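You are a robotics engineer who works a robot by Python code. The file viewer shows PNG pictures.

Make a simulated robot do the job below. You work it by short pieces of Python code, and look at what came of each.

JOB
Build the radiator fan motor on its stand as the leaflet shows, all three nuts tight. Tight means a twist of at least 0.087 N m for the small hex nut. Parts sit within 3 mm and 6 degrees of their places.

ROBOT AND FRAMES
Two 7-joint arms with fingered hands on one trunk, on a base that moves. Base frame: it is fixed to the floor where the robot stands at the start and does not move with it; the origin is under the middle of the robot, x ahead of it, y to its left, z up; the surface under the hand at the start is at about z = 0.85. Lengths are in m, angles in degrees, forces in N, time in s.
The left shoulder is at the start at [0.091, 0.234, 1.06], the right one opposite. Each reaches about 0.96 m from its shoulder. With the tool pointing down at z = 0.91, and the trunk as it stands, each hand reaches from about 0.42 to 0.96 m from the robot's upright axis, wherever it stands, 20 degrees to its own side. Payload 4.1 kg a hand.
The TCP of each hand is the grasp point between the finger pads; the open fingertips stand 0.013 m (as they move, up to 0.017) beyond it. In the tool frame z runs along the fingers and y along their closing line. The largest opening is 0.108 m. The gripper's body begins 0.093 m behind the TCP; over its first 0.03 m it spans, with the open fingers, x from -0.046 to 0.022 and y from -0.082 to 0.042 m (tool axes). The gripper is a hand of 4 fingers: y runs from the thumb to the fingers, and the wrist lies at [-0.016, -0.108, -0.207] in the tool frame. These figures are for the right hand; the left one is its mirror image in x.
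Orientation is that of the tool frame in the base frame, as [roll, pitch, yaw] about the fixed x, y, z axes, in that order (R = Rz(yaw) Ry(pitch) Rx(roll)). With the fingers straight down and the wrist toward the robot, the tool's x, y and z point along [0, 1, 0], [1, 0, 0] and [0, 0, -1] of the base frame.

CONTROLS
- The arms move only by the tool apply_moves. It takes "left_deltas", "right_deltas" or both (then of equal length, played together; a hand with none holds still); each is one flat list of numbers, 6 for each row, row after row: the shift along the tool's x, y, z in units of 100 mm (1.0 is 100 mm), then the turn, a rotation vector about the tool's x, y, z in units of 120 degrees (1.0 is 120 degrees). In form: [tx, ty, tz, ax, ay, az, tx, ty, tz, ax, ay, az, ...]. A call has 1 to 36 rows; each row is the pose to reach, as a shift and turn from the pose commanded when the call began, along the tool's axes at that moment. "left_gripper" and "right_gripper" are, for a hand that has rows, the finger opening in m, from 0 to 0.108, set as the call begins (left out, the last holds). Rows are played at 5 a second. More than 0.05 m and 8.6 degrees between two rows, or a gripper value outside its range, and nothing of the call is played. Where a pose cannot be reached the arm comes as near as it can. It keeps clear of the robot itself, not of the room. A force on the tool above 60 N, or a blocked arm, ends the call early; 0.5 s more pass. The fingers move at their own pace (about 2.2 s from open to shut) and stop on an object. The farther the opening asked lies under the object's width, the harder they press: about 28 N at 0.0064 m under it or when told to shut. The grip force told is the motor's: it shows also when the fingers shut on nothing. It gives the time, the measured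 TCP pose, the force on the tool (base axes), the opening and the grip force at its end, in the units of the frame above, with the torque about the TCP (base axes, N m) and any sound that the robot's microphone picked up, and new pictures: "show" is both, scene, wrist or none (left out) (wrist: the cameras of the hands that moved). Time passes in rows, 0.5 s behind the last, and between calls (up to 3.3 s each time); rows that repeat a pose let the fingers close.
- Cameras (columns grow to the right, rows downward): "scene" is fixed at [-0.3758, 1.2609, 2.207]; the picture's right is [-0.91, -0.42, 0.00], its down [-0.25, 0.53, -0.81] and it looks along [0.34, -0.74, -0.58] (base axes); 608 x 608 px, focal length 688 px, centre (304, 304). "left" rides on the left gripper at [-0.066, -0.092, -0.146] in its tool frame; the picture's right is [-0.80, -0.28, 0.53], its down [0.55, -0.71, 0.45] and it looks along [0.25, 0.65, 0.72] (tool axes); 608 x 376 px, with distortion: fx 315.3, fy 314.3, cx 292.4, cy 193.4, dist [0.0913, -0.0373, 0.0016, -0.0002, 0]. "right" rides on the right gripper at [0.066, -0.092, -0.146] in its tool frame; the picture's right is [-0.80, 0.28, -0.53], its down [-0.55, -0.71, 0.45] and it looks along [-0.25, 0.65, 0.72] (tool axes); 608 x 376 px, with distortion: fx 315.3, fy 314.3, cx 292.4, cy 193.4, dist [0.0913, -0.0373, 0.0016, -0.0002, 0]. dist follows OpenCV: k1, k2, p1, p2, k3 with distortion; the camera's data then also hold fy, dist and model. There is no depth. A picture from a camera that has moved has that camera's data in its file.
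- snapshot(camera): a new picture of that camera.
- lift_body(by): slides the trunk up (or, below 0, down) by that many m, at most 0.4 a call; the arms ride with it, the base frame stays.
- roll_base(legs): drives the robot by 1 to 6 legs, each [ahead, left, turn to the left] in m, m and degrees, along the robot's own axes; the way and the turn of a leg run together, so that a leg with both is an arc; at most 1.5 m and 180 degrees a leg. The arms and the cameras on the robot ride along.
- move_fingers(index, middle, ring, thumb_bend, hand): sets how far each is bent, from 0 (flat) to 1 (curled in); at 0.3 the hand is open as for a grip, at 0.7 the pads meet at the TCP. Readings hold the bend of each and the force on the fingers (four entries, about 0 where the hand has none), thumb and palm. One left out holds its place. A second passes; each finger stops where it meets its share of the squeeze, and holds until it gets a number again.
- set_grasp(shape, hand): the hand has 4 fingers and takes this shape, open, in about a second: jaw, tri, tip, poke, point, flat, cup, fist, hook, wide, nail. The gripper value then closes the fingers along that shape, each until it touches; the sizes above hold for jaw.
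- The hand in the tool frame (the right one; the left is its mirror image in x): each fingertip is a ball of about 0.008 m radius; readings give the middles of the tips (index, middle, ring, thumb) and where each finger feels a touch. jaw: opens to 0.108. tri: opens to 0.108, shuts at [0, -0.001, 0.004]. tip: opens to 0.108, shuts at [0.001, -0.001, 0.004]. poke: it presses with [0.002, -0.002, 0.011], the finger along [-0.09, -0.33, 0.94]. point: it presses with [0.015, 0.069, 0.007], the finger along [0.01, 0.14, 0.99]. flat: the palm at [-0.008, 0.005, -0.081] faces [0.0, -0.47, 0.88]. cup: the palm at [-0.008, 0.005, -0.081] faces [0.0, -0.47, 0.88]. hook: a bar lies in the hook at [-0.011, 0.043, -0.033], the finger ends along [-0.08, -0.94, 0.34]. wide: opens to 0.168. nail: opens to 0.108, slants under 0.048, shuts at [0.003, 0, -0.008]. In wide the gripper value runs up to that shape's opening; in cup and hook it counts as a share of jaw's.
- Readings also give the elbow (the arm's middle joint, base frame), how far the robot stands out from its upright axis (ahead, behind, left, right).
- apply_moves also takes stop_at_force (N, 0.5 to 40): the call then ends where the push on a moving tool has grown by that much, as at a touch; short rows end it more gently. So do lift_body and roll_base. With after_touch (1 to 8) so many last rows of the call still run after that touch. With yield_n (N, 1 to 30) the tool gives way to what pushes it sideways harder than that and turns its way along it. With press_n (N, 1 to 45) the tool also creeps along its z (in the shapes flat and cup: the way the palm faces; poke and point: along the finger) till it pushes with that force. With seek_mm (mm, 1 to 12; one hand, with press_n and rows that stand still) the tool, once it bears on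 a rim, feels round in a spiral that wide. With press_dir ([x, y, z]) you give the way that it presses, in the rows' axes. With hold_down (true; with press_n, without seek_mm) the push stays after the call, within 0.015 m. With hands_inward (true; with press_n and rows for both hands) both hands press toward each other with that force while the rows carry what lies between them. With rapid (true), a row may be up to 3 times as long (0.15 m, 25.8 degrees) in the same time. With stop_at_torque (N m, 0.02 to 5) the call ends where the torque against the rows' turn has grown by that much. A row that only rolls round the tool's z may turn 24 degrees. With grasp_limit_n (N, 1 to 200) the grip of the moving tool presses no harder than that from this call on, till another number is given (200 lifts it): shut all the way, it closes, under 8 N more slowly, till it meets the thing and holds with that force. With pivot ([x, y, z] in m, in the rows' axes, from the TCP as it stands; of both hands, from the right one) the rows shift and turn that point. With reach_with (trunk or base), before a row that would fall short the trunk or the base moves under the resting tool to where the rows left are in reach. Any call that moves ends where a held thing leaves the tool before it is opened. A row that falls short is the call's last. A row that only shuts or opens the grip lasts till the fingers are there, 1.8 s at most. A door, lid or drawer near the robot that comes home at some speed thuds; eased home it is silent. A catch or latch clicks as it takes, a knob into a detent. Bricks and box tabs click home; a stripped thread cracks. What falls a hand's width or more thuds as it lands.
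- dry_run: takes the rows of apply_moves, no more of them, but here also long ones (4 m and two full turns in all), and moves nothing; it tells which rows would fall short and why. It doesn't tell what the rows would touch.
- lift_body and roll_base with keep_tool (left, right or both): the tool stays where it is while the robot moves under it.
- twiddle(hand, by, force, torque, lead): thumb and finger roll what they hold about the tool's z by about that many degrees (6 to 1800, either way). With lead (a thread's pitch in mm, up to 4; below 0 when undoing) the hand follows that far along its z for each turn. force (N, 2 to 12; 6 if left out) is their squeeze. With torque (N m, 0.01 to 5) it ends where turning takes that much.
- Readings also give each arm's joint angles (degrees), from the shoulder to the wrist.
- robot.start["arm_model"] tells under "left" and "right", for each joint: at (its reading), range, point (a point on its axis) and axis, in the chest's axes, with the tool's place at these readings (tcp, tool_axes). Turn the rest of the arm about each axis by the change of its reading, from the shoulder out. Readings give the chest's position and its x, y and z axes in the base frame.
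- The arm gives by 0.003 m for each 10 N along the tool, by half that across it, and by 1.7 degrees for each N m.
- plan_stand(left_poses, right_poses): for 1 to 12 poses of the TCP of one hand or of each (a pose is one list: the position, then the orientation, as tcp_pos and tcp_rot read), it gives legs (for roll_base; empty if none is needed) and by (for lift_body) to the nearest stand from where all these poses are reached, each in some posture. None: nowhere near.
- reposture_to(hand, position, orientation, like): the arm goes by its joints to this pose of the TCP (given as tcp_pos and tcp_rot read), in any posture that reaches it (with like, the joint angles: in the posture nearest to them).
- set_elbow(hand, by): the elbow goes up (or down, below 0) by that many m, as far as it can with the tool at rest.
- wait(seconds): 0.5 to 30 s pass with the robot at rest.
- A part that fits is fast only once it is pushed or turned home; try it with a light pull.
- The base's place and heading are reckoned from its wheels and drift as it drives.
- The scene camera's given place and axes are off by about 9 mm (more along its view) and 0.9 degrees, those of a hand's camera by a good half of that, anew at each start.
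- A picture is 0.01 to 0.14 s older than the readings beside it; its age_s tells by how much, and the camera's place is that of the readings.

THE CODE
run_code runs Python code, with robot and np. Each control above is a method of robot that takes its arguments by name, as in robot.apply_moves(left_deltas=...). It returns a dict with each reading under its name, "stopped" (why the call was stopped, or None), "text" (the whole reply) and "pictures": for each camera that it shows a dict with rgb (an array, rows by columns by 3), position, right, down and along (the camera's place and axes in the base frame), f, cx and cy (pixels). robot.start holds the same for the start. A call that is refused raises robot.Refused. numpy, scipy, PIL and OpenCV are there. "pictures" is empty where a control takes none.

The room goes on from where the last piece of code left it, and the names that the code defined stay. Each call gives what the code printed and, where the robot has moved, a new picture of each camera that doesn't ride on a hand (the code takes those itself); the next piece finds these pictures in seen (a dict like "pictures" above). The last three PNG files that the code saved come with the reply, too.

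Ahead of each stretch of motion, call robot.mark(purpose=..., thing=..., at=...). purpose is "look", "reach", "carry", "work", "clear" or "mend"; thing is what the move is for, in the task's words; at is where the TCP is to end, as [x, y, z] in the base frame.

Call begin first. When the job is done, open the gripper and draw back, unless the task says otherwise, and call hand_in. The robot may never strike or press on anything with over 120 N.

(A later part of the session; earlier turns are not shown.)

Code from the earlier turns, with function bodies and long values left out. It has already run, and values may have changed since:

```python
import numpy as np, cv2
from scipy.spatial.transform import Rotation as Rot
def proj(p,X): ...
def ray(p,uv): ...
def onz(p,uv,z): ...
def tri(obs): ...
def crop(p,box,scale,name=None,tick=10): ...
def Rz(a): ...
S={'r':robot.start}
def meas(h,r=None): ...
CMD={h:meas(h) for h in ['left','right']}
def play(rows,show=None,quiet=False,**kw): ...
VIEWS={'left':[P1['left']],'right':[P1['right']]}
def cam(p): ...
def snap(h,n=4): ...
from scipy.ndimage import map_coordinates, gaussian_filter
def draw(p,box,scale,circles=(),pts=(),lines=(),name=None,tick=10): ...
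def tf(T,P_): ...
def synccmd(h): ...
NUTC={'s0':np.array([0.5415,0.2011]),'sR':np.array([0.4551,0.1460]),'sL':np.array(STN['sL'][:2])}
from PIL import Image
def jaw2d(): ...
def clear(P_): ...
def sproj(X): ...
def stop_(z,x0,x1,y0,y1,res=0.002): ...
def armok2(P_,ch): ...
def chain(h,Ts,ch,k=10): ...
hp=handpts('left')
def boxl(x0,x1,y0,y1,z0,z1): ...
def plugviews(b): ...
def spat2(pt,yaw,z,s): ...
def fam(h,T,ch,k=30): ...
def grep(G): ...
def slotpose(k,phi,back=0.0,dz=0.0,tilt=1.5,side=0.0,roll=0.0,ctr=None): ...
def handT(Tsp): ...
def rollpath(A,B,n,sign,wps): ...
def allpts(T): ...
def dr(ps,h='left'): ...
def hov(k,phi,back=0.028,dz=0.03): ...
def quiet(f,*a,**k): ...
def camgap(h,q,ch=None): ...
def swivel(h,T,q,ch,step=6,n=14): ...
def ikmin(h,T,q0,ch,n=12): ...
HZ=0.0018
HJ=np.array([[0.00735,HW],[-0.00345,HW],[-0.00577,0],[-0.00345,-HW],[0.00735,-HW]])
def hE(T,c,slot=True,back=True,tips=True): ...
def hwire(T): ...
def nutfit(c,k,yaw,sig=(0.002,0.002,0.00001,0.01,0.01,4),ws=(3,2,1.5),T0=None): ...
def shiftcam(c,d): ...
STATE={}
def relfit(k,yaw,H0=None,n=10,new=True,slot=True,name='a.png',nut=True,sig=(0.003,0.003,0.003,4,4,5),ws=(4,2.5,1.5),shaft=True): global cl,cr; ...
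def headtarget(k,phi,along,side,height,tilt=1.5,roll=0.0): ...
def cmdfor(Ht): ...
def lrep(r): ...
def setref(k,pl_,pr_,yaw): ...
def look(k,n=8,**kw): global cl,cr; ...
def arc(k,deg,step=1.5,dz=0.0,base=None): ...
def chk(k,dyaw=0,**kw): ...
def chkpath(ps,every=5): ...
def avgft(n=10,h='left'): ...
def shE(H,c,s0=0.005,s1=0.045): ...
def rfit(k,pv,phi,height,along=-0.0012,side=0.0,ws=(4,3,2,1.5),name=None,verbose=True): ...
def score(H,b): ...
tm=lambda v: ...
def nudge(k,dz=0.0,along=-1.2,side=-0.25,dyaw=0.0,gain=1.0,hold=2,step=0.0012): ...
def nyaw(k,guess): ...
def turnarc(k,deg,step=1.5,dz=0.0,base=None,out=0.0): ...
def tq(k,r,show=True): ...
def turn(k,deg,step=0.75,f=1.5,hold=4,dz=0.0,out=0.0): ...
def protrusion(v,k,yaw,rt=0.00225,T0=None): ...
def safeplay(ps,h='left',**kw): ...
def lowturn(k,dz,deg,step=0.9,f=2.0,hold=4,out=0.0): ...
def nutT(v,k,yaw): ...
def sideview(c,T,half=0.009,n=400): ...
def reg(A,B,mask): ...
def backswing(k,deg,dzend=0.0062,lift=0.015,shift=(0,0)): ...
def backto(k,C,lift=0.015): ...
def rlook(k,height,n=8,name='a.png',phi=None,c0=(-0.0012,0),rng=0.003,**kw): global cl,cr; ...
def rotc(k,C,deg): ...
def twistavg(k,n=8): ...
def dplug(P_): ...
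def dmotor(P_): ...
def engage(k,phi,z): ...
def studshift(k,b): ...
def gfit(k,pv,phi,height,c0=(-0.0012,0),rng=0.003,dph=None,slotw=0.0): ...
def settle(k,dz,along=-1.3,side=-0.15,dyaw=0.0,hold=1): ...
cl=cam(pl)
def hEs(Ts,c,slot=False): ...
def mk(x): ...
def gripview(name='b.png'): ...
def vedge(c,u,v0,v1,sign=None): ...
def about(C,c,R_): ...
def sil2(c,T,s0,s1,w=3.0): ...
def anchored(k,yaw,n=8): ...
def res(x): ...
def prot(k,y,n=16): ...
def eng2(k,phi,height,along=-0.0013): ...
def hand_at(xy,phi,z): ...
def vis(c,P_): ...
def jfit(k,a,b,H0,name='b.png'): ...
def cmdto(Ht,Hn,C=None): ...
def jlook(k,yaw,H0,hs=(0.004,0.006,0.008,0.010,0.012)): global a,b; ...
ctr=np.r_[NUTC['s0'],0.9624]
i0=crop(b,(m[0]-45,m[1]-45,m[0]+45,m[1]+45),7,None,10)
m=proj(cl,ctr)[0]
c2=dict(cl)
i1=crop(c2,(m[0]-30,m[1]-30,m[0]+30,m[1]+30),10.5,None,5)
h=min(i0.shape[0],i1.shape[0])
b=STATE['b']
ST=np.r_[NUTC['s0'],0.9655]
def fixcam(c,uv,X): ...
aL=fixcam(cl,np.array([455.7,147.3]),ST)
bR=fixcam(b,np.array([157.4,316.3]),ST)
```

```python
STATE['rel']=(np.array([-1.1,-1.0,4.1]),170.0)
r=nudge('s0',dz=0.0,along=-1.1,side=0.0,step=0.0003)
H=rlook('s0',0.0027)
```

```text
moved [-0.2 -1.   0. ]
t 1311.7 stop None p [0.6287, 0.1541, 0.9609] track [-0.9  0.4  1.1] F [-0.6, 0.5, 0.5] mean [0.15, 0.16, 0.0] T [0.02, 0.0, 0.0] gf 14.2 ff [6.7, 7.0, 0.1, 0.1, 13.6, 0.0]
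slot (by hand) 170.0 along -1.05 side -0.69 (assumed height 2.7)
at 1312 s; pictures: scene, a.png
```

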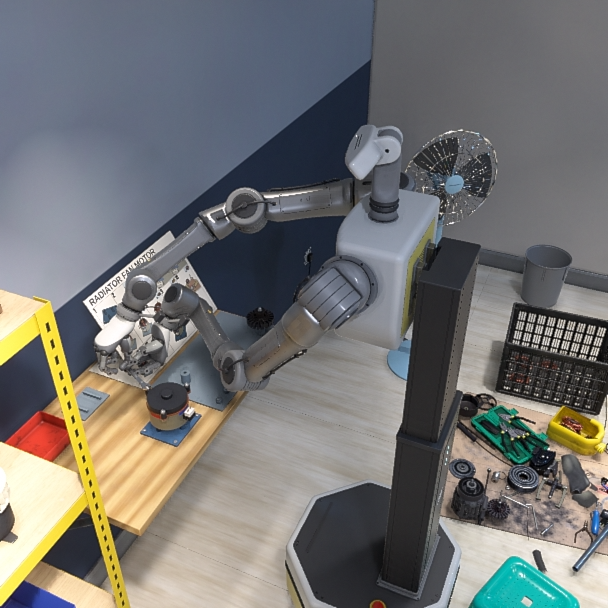

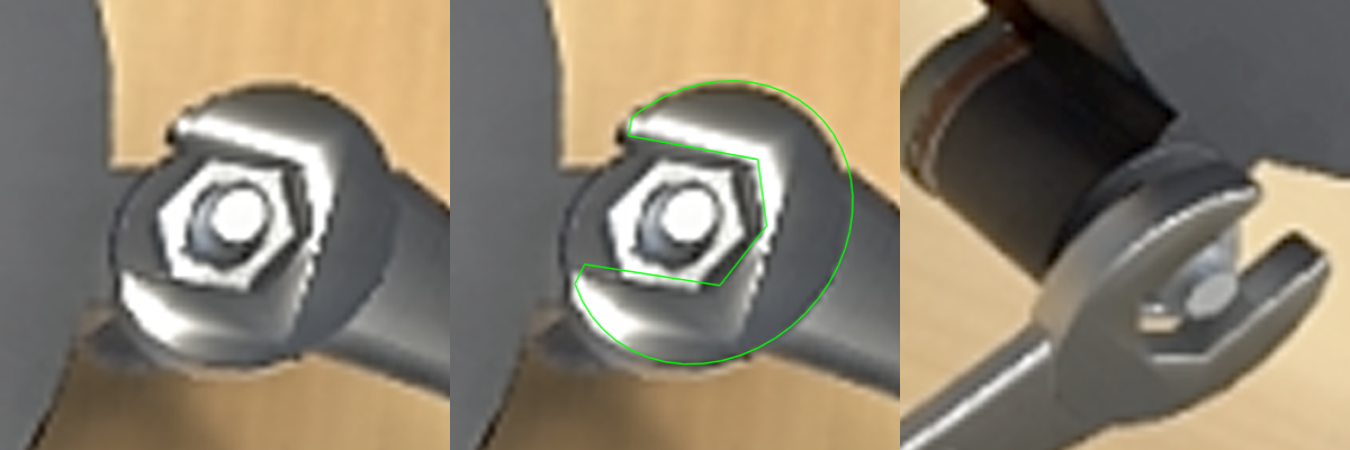

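```python
STATE['rel']=(np.array([-1.1,-0.45,4.1]),170.0)
r=nudge('s0',dz=0.0,along=-1.1,side=0.0,step=0.0003)
H=rlook('s0',0.0027)
```

```text
moved [-0.1 -0.4  0. ]
t 1313.3 stop None p [0.6299, 0.1534, 0.9609] track [0.4 0.1 1.1] F [-0.3, 0.2, 0.6] mean [0.01, -0.1, -0.14] T [0.0, 0.01, -0.01] gf 14.1 ff [6.8, 7.1, 0.1, 0.1, 13.8, 0.0]
slot (by hand) 170.0 along -1.95 side -0.39 (assumed height 2.7)
at 1313 s; pictures: scene, a.png
```

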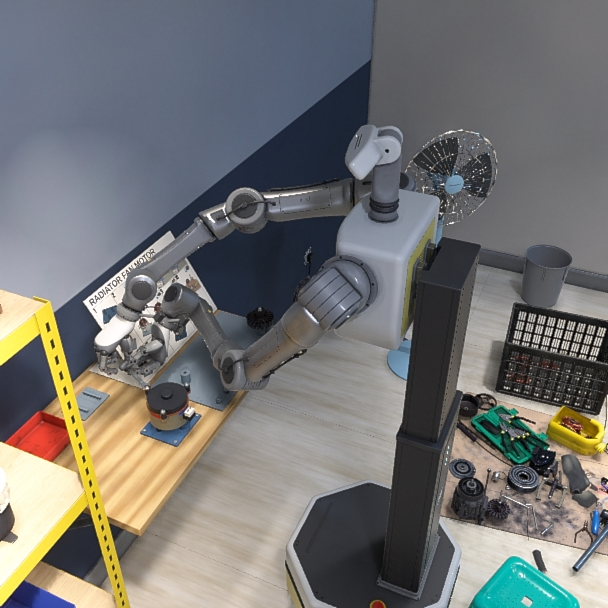

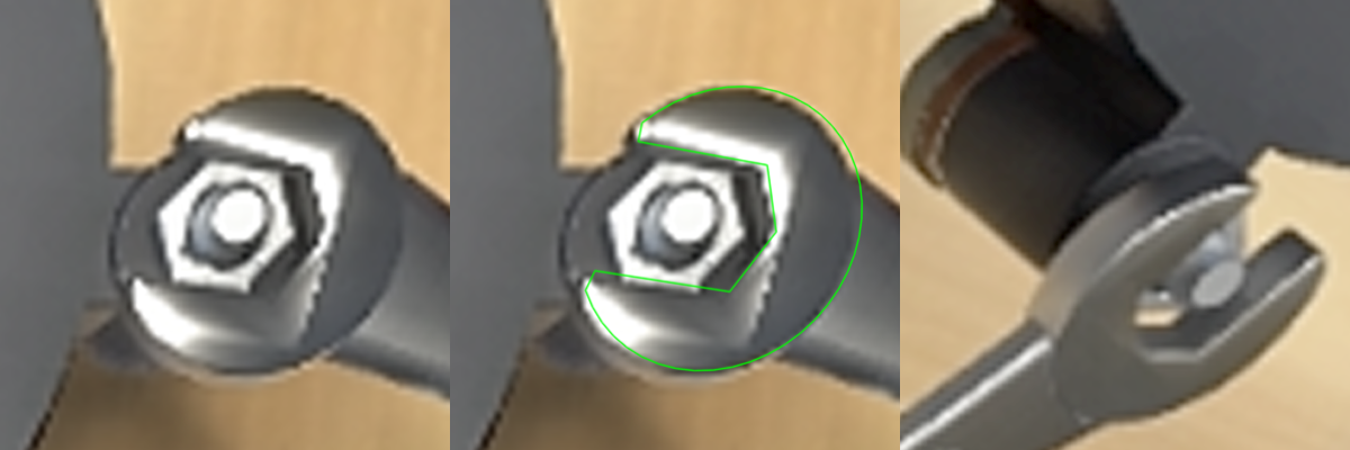

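```python
STATE['rel']=(np.array([-1.9,0,4.1]),170.0)
r=nudge('s0',dz=-0.002,along=-1.5,side=0.0,step=0.0007)
H=rlook('s0',0.0027)
```

```text
moved [-0.4  0.1 -2. ]
t 1315.1 stop None p [0.629, 0.1542, 0.9589] track [-0.1  0.8  1.1] F [0.4, 0.2, -0.1] mean [-0.09, 0.25, 0.29] T [0.02, 0.01, 0.06] gf 13.8 ff [6.2, 7.0, 0.0, 0.0, 13.3, 0.1]
slot (by hand) 170.0 along -1.26 side -0.50 (assumed height 2.7)
at 1315 s; pictures: scene, a.png
```

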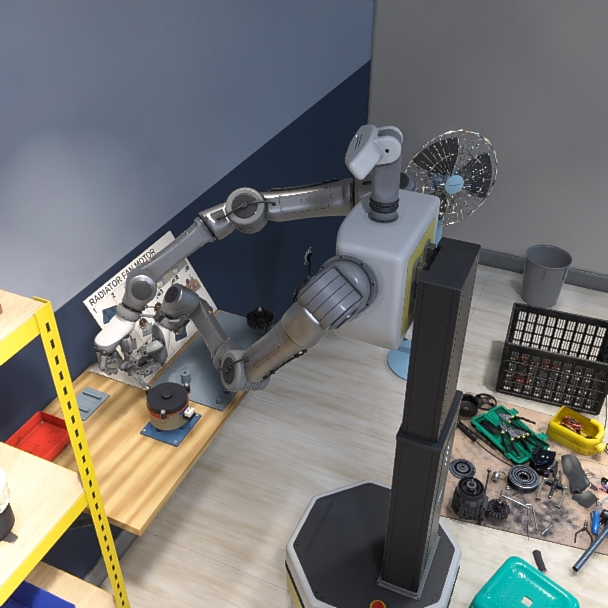

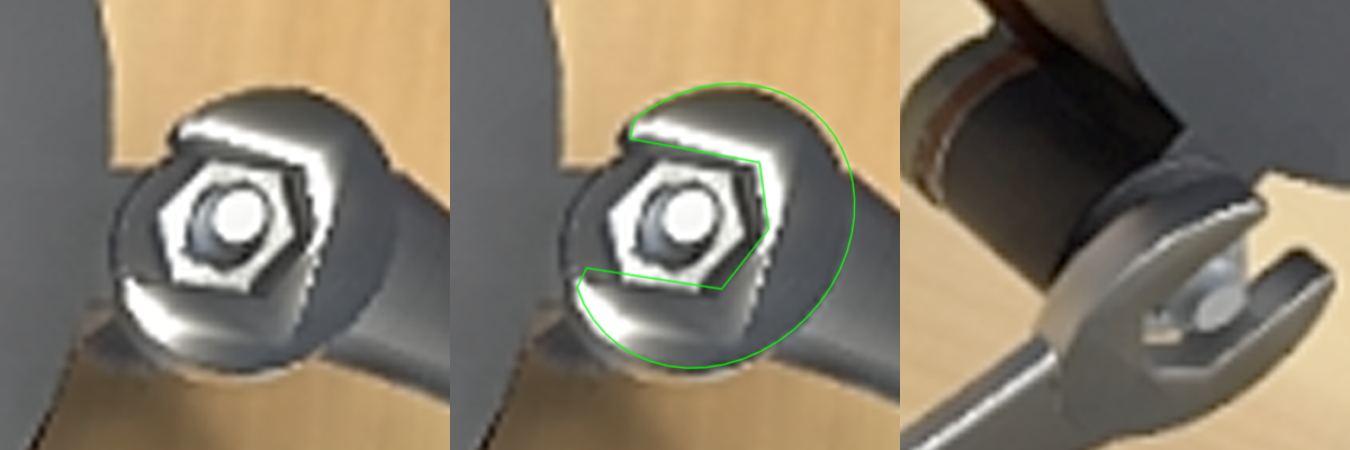

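```python
vs=[v for v in VIEWS['right'] if tm(v)>1300.5]
print([tm(v) for v in vs])
def zr(v,box=(136,296,180,340),s=10):
    c=cam(v); c['rgb']=(255*(c['rgb']/255.)**0.7).astype(np.uint8); return crop(c,box,s,None,5)
ims=[zr(v) for v in vs[-6:]]
Image.fromarray(np.vstack([np.hstack(ims[:3]),np.hstack(ims[3:])])).save('a.png')
# profiles across the slot
def prof(v,al):
    c=cam(v); ref=STATE['ref','s0']; NR=onz(c,np.array([proj(ref['b'],ref['NR'])[0]]),0.9624)[0]
    sd=np.arange(-8,8.01,0.25); P_=NR+np.array([Rz(170)@[al*0.001,s*0.001,0] for s in sd]); uv=proj(c,P_)
    return sd,map_coordinates(c['rgb'].astype(float).mean(2),[uv[:,1],uv[:,0]],order=3)
import matplotlib
```

```text
[1301.3, 1301.3, 1303.0, 1304.5, 1306.0, 1307.5, 1309.7, 1311.7, 1313.3, 1315.1]
Traceback (most recent call last):
  File "code704", line 12, in <module>
    import matplotlib
ModuleNotFoundError: No module named 'matplotlib'
at 1315 s; pictures: a.png
```

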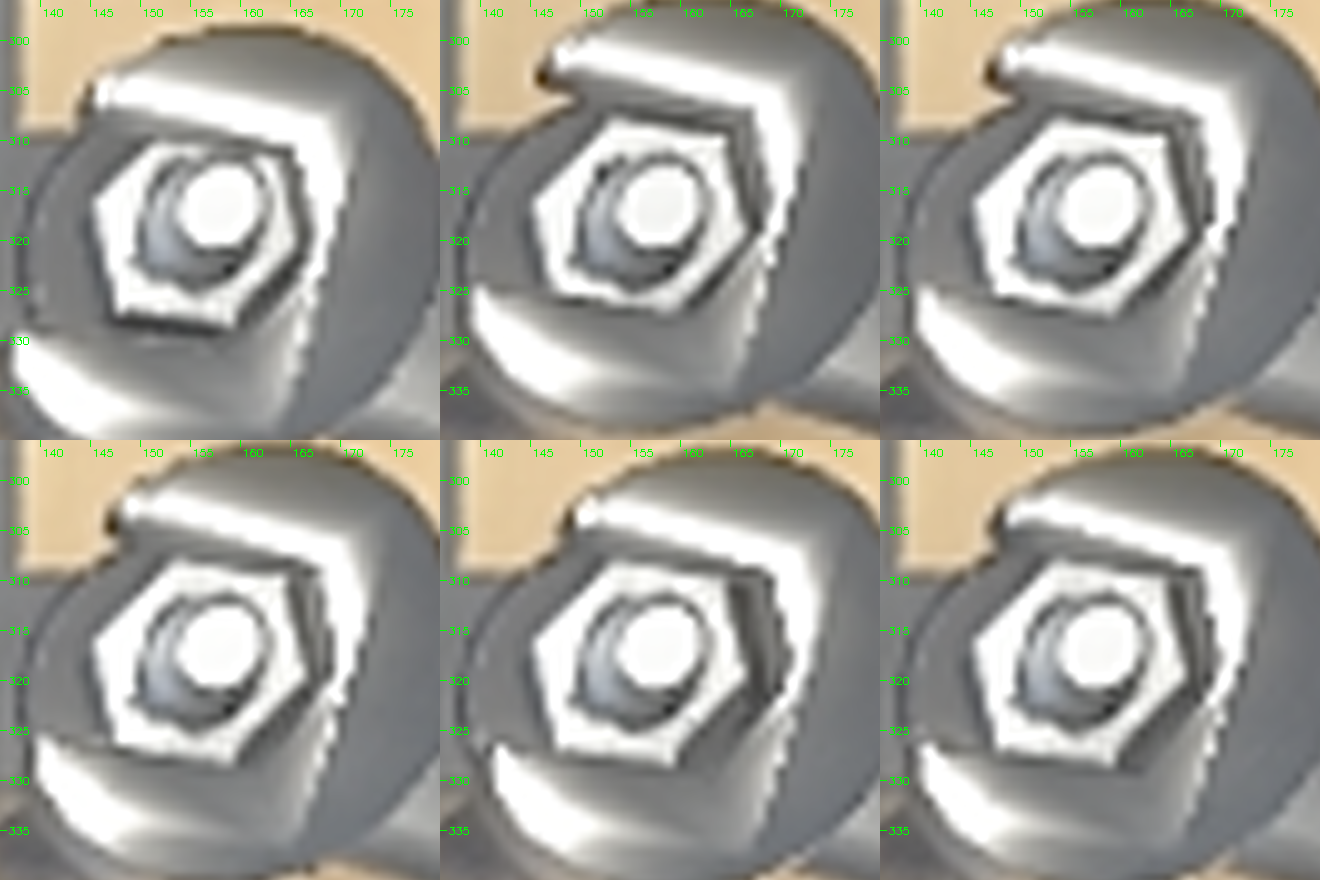

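```python
STATE['rel']=(np.array([-1.3,1.5,4.1]),170.0)
r=nudge('s0',dz=0.0,along=-1.6,side=0.0,step=0.0003)
H=rlook('s0',0.0027)
```

```text
moved [0.6 1.4 0. ]
t 1317.4 stop None p [0.6304, 0.156, 0.9585] track [0.7 1.2 0.7] F [0.3, -0.4, 0.3] mean [-0.04, -0.14, 0.21] T [0.01, 0.06, 0.0] gf 14.0 ff [6.4, 6.8, 0.0, 0.1, 13.2, 0.0]
slot (by hand) 170.0 along -1.75 side -0.61 (assumed height 2.7)
at 1317 s; pictures: scene, a.png
```

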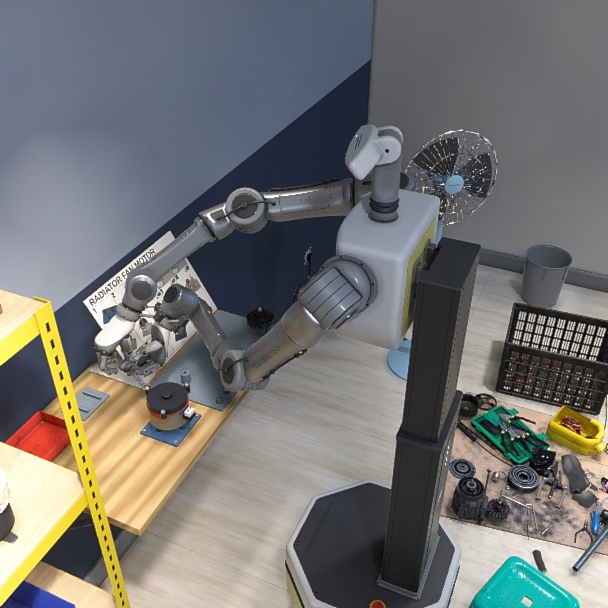

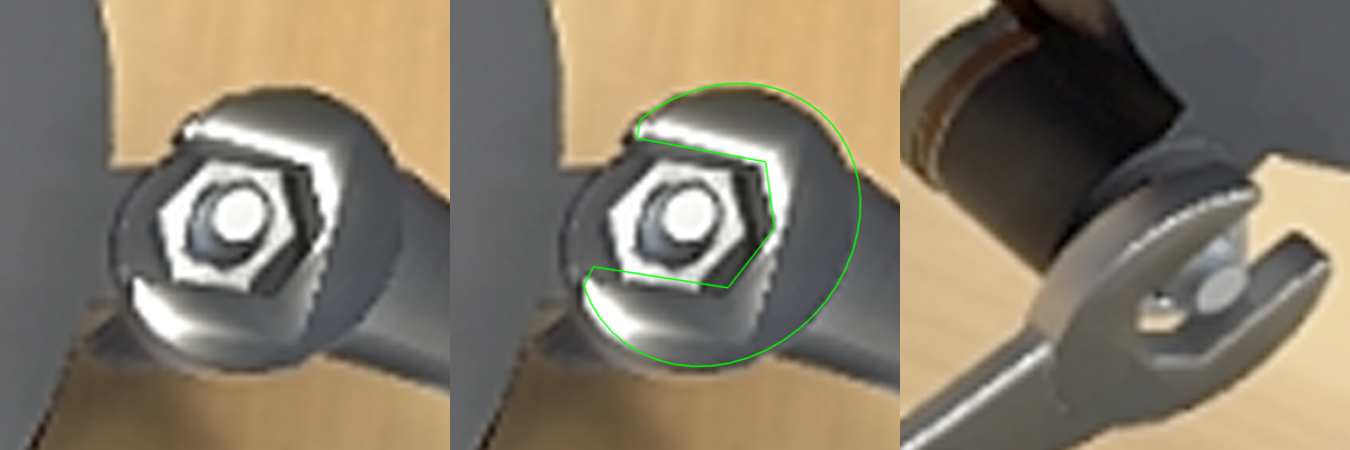

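```python
vs=[v for v in VIEWS['left'] if tm(v)>1050]
print([round(tm(v),1) for v in vs])
def zl(v,s=6,box=(420,115,490,185)):
    c=cam(v); c['rgb']=(255*(c['rgb']/255.)**0.6).astype(np.uint8); im=crop(c,box,s,None,0); cv2.putText(im,'%.1f z%.4f'%(tm(v),v['reading']['left_tcp_pos'][2]),(5,20),0,0.6,(0,255,0),2); return im
sel=vs[-60::5][:12]
ims=[zl(v,5) for v in sel]
while len(ims)<12: ims.append(ims[0]*0)
Image.fromarray(np.vstack([np.hstack(ims[i:i+4]) for i in (0,4,8)])).save('a.png')
```

```text
[1050.4, 1052.0, 1059.1, 1066.6, 1066.6, 1068.3, 1070.4, 1075.8, 1079.2, 1085.3, 1092.5, 1096.0, 1097.8, 1105.4, 1113.1, 1116.4, 1118.6, 1125.9, 1133.6, 1141.3, 1141.3, 1144.8, 1144.8, 1146.5, 1148.0, 1149.3, 1153.0, 1160.7, 1168.4, 1168.4, 1172.5, 1173.8, 1175.5, 1176.8, 1178.1, 1181.4, 1189.1, 1193.8, 1197.9, 1206.1, 1211.8, 1217.5, 1225.1, 1225.1, 1226.8, 1228.5, 1235.9, 1235.9, 1235.9, 1235.9, 1238.8, 1240.2, 1241.9, 1241.9, 1241.9, 1244.4, 1245.9, 1245.9, 1247.8, 1247.8, 1247.8, 1253.1, 1259.0, 1259.0, 1264.3, 1268.4, 1269.9, 1271.4, 1279.2, 1286.8, 1286.8, 1296.5, 1296.5, 1299.6, 1299.6, 1301.3, 1301.3, 1301.3, 1303.0, 1304.5, 1306.0, 1307.5, 1309.7, 1311.7, 1313.3, 1315.1, 1317.4]
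at 1317 s; pictures: a.png
```

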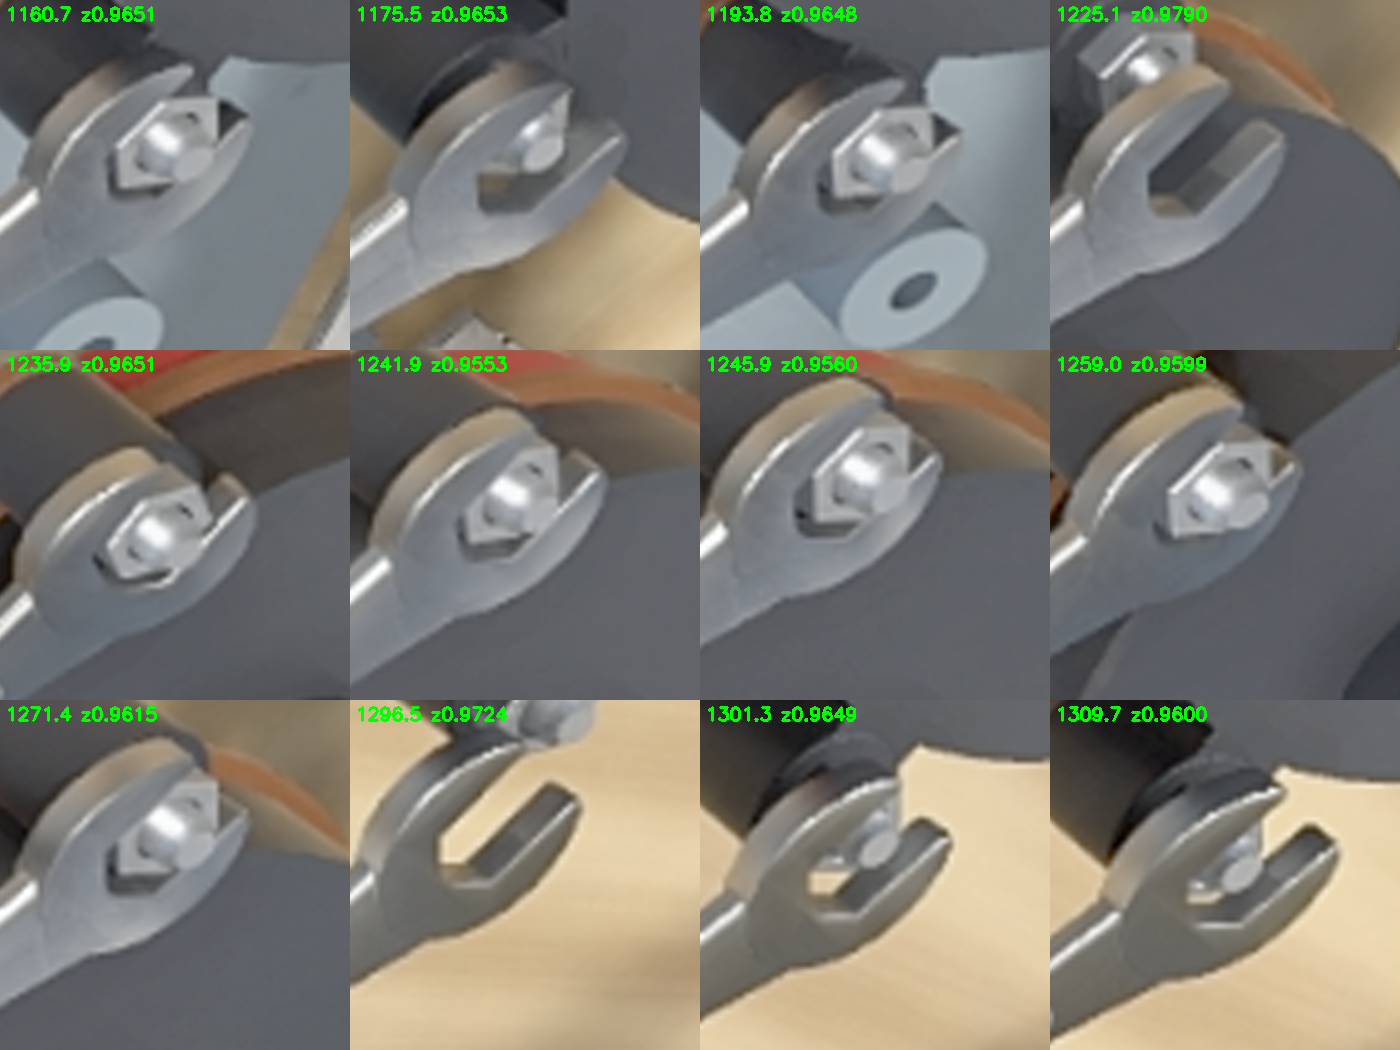

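```python
def ortho(c,ctr,phi,half=0.011,n=660,grid=True):
    t=np.linspace(-half,half,n); A,B=np.meshgrid(t,t); P_=ctr+(np.c_[-A.ravel(),B.ravel(),0*A.ravel()])@Rz(phi).T
    uv=proj(c,P_).astype(np.float32); im=cv2.remap(np.ascontiguousarray(c['rgb']),uv[:,0].reshape(n,n),uv[:,1].reshape(n,n),cv2.INTER_CUBIC)
    im=(255*(im/255.)**0.7).astype(np.uint8)
    if grid:
        for s in (-5,0,5):
            y=int((s*0.001+half)/(2*half)*(n-1)); 
            for x in range(0,n,12): cv2.line(im,(x,y),(x+3,y),(255,0,0),1)
            for x in range(0,n,12): cv2.line(im,(y,x),(y,x+3),(255,0,0),1)
    return im
pv=snap('right',16); c=cam(pv); ref=STATE['ref','s0']; NR=onz(c,np.array([proj(ref['b'],ref['NR'])[0]]),0.9624)[0]
Image.fromarray(np.hstack([ortho(c,NR,170),ortho(c,NR+[0,0,0.004],170)])).save('a.png')
print(c['position']-NR, tm(pv))
```

```text
[-0.03700409 -0.03306052  0.19778016] 1317.4
at 1317 s; pictures: a.png
```

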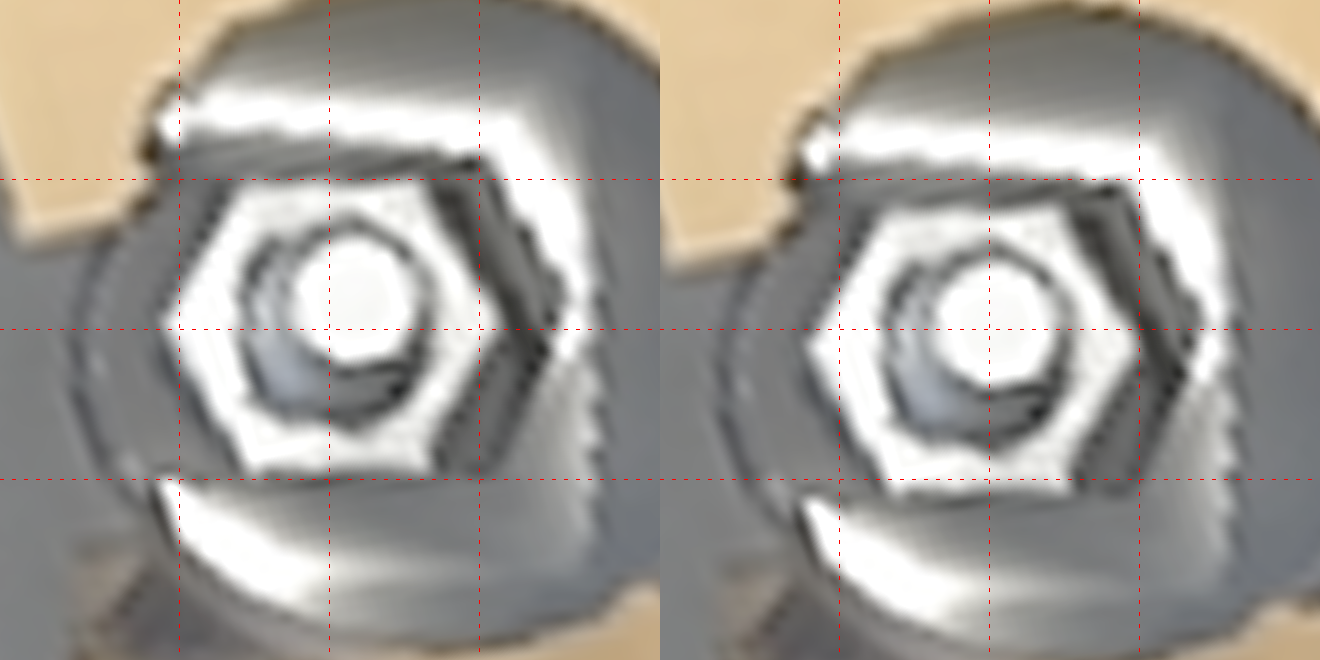

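```python
STATE['rel']=(np.array([-1.7,1.0,4.1]),170.0)
r=nudge('s0',dz=0.0,along=-1.7,side=0.0,step=0.0003)
H=rlook('s0',0.0027)
```

```text
moved [0.2 1.  0. ]
t 1319.3 stop None p [0.6306, 0.1563, 0.9581] track [0.8 0.5 0.3] F [0.3, -0.3, 0.1] mean [-0.14, -0.17, 0.02] T [0.01, 0.02, 0.05] gf 13.8 ff [6.6, 6.9, 0.0, 0.0, 13.4, 0.0]
slot (by hand) 170.1 along -2.08 side -0.92 (assumed height 2.7)
at 1319 s; pictures: scene, a.png
```

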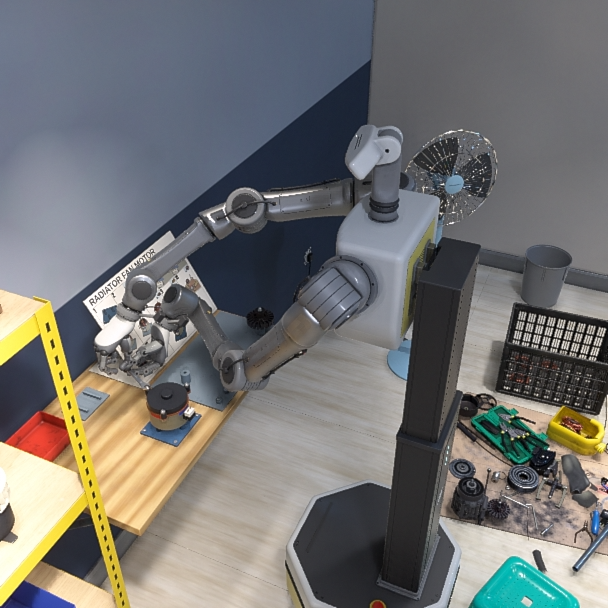

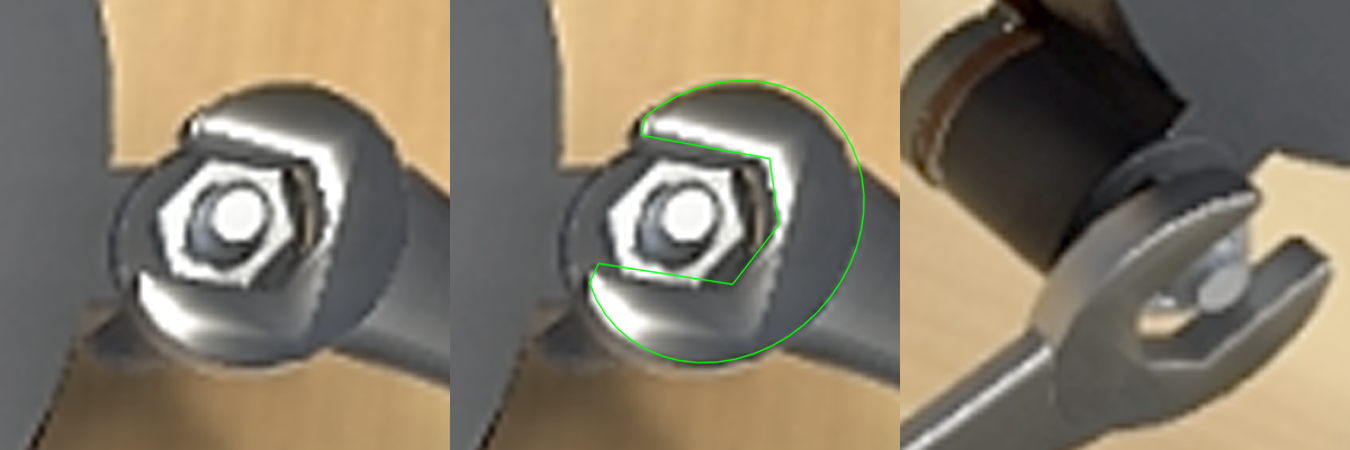

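```python
cl=cam(snap('left',16)); pv=snap('right',16); cr=cam(pv)
c1=dict(cr); c1['rgb']=(255*(cr['rgb']/255.)**0.7).astype(np.uint8)
c2=dict(cl); c2['rgb']=(255*(cl['rgb']/255.)**0.6).astype(np.uint8)
i0=crop(c1,(132,290,188,346),12,None,5); i1=crop(c2,(428,122,484,178),12,None,5)
Image.fromarray(np.hstack([i0,i1])).save('a.png')
```

```text
at 1319 s; pictures: a.png
```

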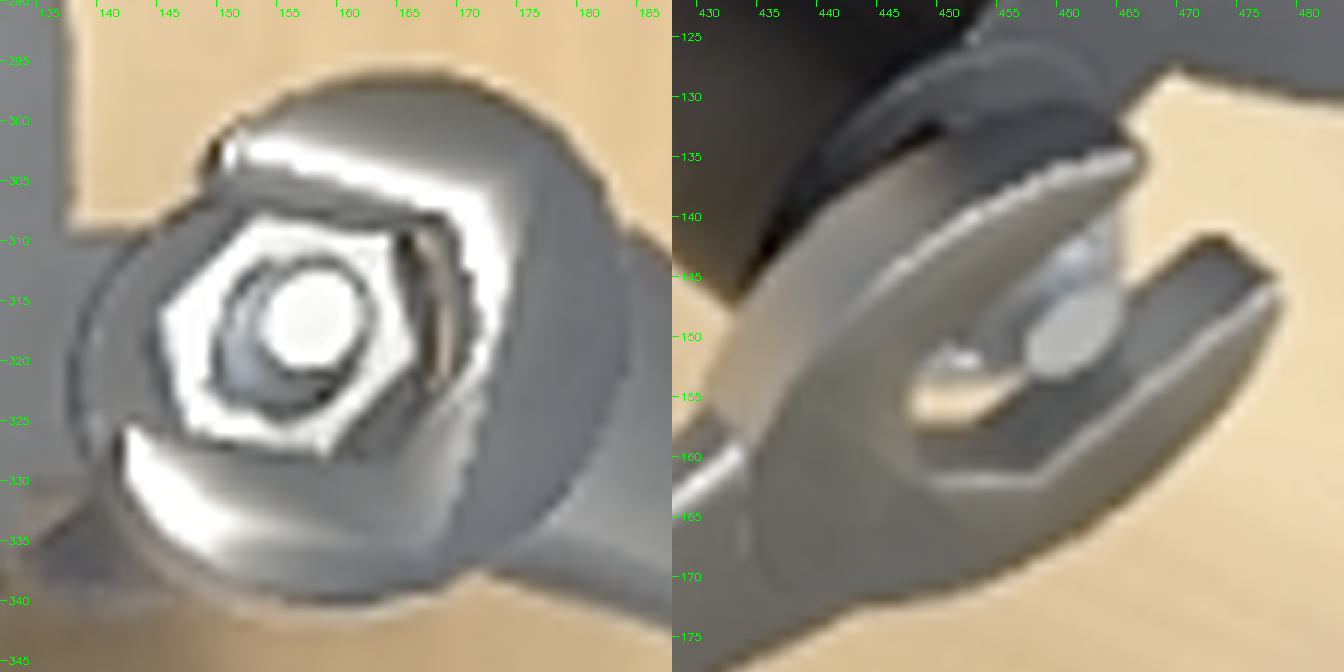

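```python
print(HJ*1000,HZ)
from scipy.optimize import least_squares
ST=np.r_[NUTC['s0'],0.9668]
aL=fixcam(cl,np.array([461.4,149.5]),ST); bR=fixcam(cr,np.array([157.6,316.5]),ST)
far=0 if HJ[0][1]<0 else 4; fc=1 if far==0 else 3; near=4-far; nc=4-fc
J=lambda i,z:np.r_[HJ[i],z*HZ]
obs=[(aL,J(far,1),(478,146)),(aL,J(far,-1),(473,141.7)),(aL,J(fc,1),(458,162)),(aL,J(fc,-1),(453.3,157.3)),(aL,J(2,1),(449.5,162)),(aL,J(near,1),(466.7,135.3)),
 (bR,J(far,1),(151.3,303.3)),(bR,J(fc,-1),(168.8,308.3)),(bR,J(2,-1),(170.5,318)),(bR,J(near,1),(142,325.5)),(bR,J(nc,1),(164,329))]
mk=lambda x:headtarget('s0',x[0],x[1]/1000,x[2]/1000,x[3]/1000,x[4],x[5])
s=least_squares(lambda x:np.concatenate([proj(c,tf(mk(x),P_))[0]-uv for c,P_,uv in obs]),[170,-2,0,4,0,0]); print(s.x.round(2),s.fun.round(1))
Hf=mk(s.x)
hexa=lambda z:np.array([np.r_[NUTC['s0'],z]+Rz(170+60*i)@[0.00577,0,0] for i in range(7)])
aL['rgb']=c2['rgb']; bR['rgb']=c1['rgb']
Image.fromarray(np.hstack([draw(bR,(132,290,188,346),12,lines=hwire(Hf)+[hexa(0.9624)],tick=0),draw(aL,(428,122,484,178),12,lines=hwire(Hf)+[hexa(0.9624)],tick=0)])).save('a.png')
```

```text
[[ 7.35  5.1 ]
 [-3.45  5.1 ]
 [-5.77  0.  ]
 [-3.45 -5.1 ]
 [ 7.35 -5.1 ]] 0.0018
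[170.27  -1.55  -0.34   5.19  -1.61  -4.92] [-0.3 -0.2 -0.1  0.4  0.3  0.3  0.6  1.1 -0.8 -0.9  0.1  0.  -1.2  0.8
 -0.1  0.2 -0.6  1.   1.  -0.8  0.1 -1. ]
at 1319 s; pictures: a.png
```

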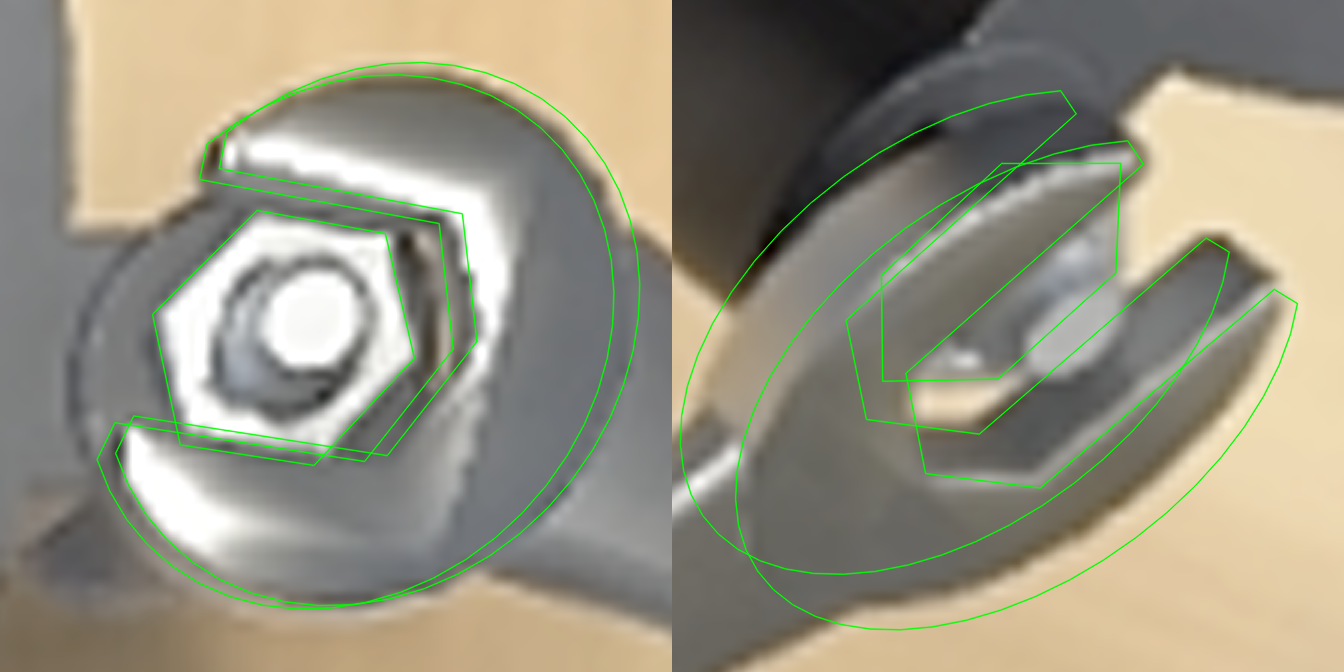

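```python
def turn2(k,deg,step=0.75,f=3.0,hold=3,dz=0.0,out=0.0,shift=(0,0,0)):
    R0=meas('left',S['r'])[1]
    ps=turnarc(k,deg,step,dz,out=out); ps=[(p+np.array(shift)*min(1,(i+1)/6),R_) for i,(p,R_) in enumerate(ps)]; ps+=[ps[-1]]*hold; t=dr(ps)
    if not t.startswith('every'): print(t); raise RuntimeError
    robot.mark(purpose='work',thing='tighten hex nut with spanner',at=[float(x) for x in ps[-1][0]])
    r=play({'left':ps},quiet=True,**({'stop_at_force':f} if f else {}))
    if r['stopped']: synccmd('left')
    lrep(r); d=Rot.from_matrix(meas('left',r)[1]@R0.T).as_rotvec(degrees=True)[2]; print('  turned %.1f'%d,'j',np.round(r['left_joint angles'])); tq(k,r); return d
C170=CMD['left']
turn2('s0',6,step=0.6,dz=-0.0005,out=-0.0004,shift=Rz(170)@[0,0.0012,0])
H=rlook('s0',0.0027)
```

```text
t 1322.4 stop None p [0.6242, 0.1453, 0.9576] track [ 0.1 -0.5  0.3] F [1.7, -0.8, 0.4] mean [1.52, -0.65, -0.27] T [0.03, 0.03, -0.03] gf 13.5 ff [6.4, 7.0, 0.0, 0.1, 13.2, 0.0]
  turned -5.8 j [  32.    2.  -36.   70.  -26. -102.  -87.]
  twist: rxF 0.031 + Tz -0.030 = 0.001 | radial F 1.62 Fz 0.08
slot (by hand) 164.3 along 0.26 side 0.36 (assumed height 2.7)
at 1322 s; pictures: scene, a.png
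```

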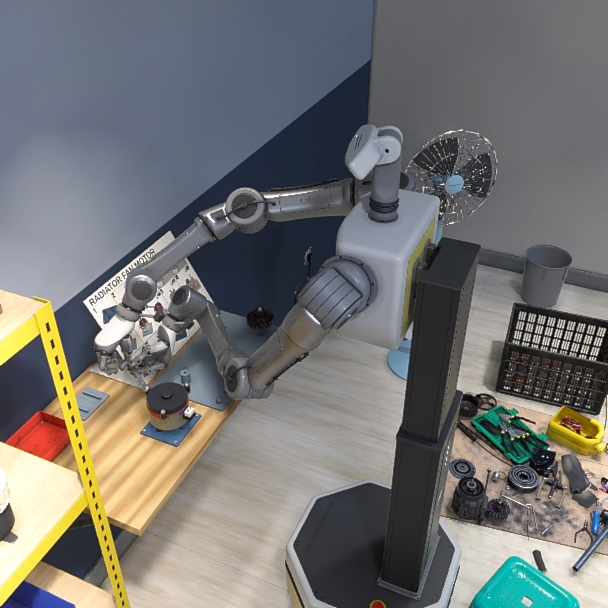

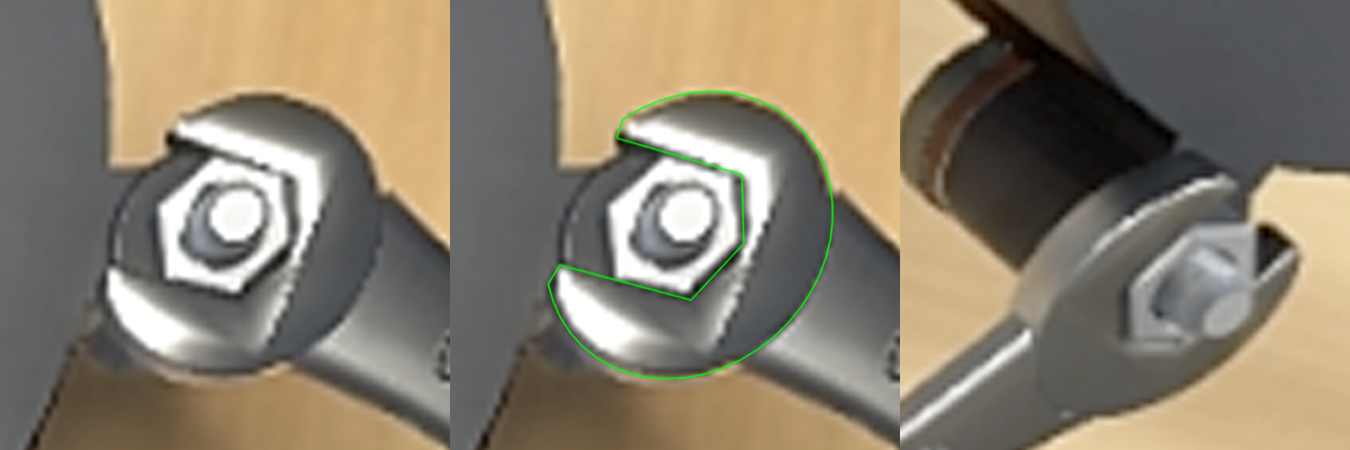

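```python
for d in (30,50,56,60,63):
    T=turnarc('s0',d,d,0.0007,out=0.0012)[-1]; T=turnarc('s0',d,d/6,0.0007,out=0.0012)[-1]; print(164.3-d,T[0].round(4),'clear %.4f'%clear(tf(T,hp)))
turn('s0',31,step=1.1,f=3.5,hold=2,dz=0.0007,out=0.0012)
H=rlook('s0',0.0005)
```

```text
134.3 [0.5859 0.1109 0.958 ] clear 0.0233
114.30000000000001 [0.5524 0.1011 0.958 ] clear 0.0191
108.30000000000001 [0.5419 0.1005 0.958 ] clear 0.0152
104.30000000000001 [0.5349 0.1007 0.958 ] clear 0.0105
101.30000000000001 [0.5296 0.1012 0.958 ] clear 0.0062
t 1329.8 stop None p [0.5862, 0.1107, 0.9593] track [1.9 0.6 1.3] F [1.3, -0.9, 1.1] mean [1.24, -0.29, -0.49] T [0.03, 0.01, -0.04] gf 13.8 ff [6.6, 7.1, 0.0, 0.0, 13.4, 0.0]
  turned -30.9 j [  19.   12.  -46.   97.  -25.  -92. -106.]
  twist: rxF 0.099 + Tz -0.040 = 0.059 | radial F 0.81 Fz -0.14
slot (by hand) 133.4 along -0.39 side -0.64 (assumed height 0.5)
at 1330 s; pictures: scene, a.png
```

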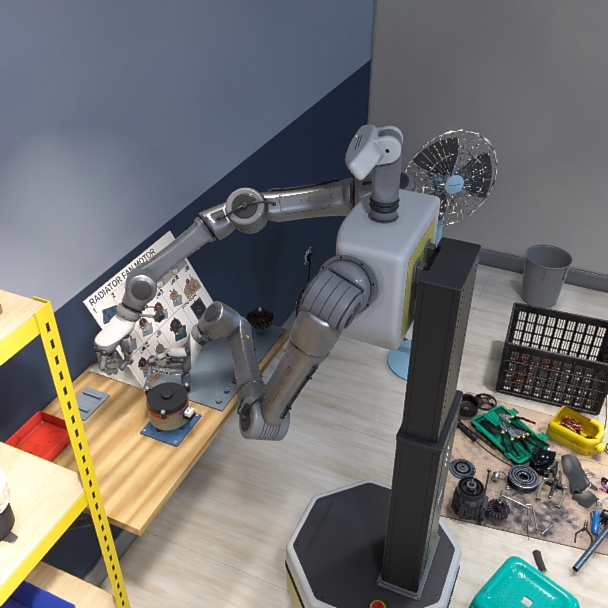

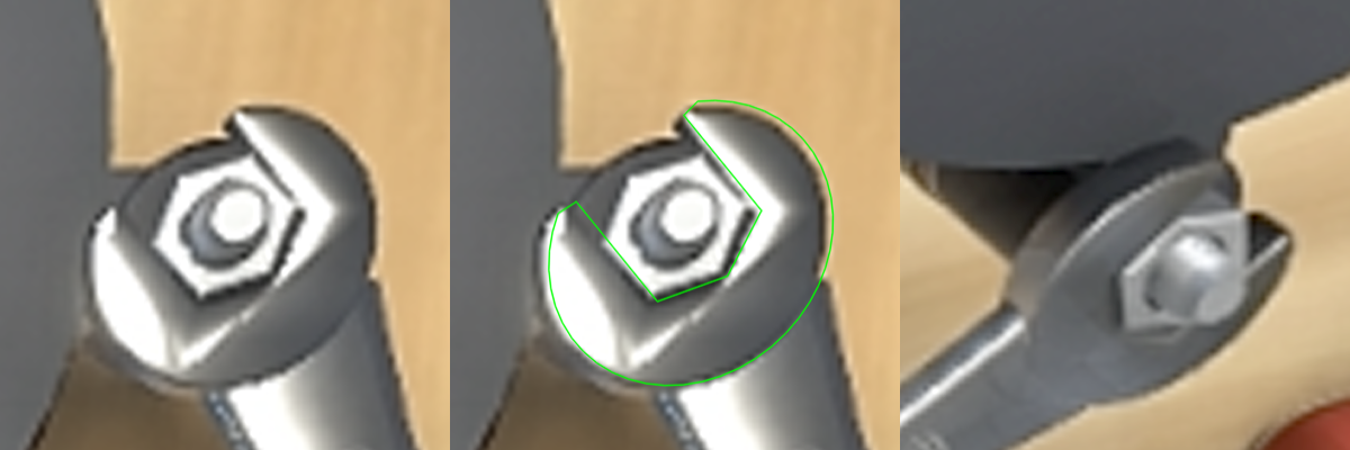

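```python
turn('s0',30.5,step=1.05,f=3.5,hold=6,dz=0.0,out=0.0003)
H=rlook('s0',0.0005)
```

```text
CMD reset to measured
  CMD corrected by [-0.4 -0.1 -1.2]
t 1333.9 stop stopped in row 18 (left hand): the force on the tool changed by as much as was asked; the commanded pose now lies on the row's line, as far along as the tool got p [0.5578, 0.1019, 0.9591] track [0.4 0.1 1.2] F [1.6, -2.0, -1.0] mean None T [0.02, 0.01, -0.02] gf 14.5 ff [6.1, 7.1, 0.0, 0.0, 13.1, 0.0]
  turned -16.9 j [  13.   21.  -50.  109.  -21.  -84. -114.]
  twist: rxF 0.126 + Tz -0.020 = 0.106 | radial F 2.23 Fz -0.65
slot (by hand) 116.5 along 0.19 side -0.42 (assumed height 0.5)
at 1334 s; pictures: scene, a.png
```

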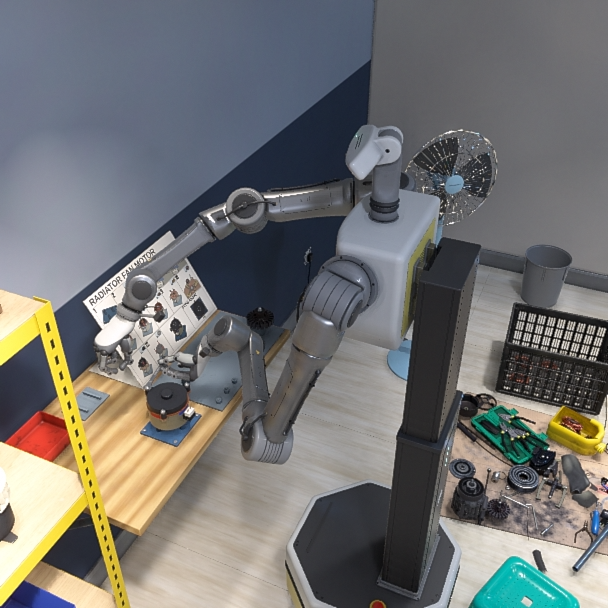

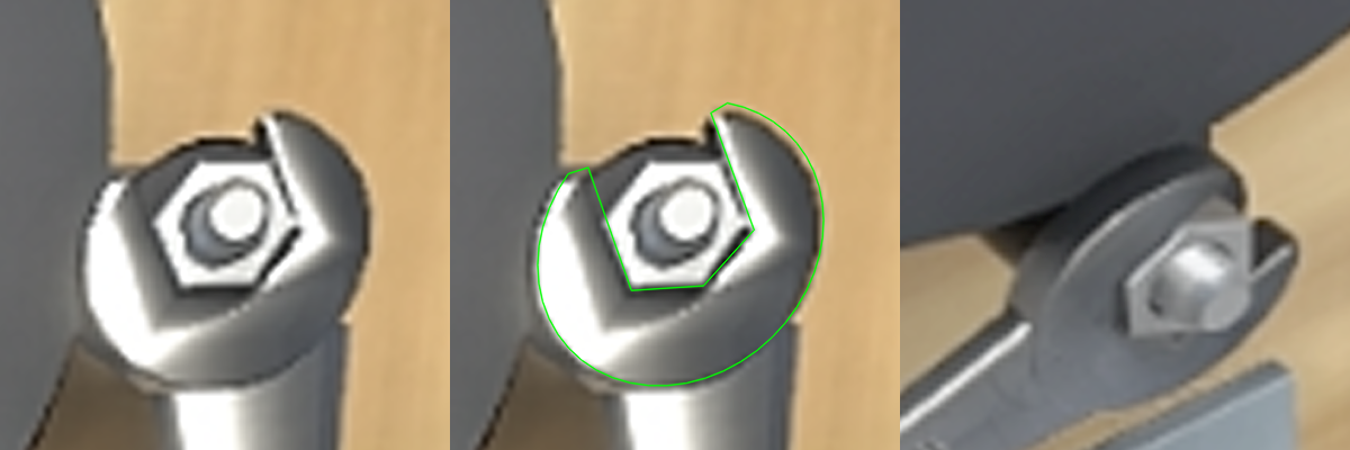

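```python
turn('s0',13.3,step=0.9,f=4.0,hold=8,dz=0.0,out=0.0012)
H=rlook('s0',0.0005)
```

```text
t 1339.0 stop None p [0.5347, 0.1002, 0.9575] track [ 0.6  0.6 -0.4] F [1.9, 0.3, -0.5] mean [2.28, -0.44, -0.17] T [-0.02, -0.01, -0.03] gf 13.6 ff [5.8, 7.2, 0.0, 0.0, 12.8, 0.0]
  turned -13.8 j [  10.   30.  -52.  117.  -16.  -74. -120.]
  twist: rxF 0.233 + Tz -0.030 = 0.203 | radial F 0.29 Fz 0.18
slot (by hand) 102.7 along 0.10 side -0.33 (assumed height 0.5)
at 1339 s; pictures: scene, a.png
```

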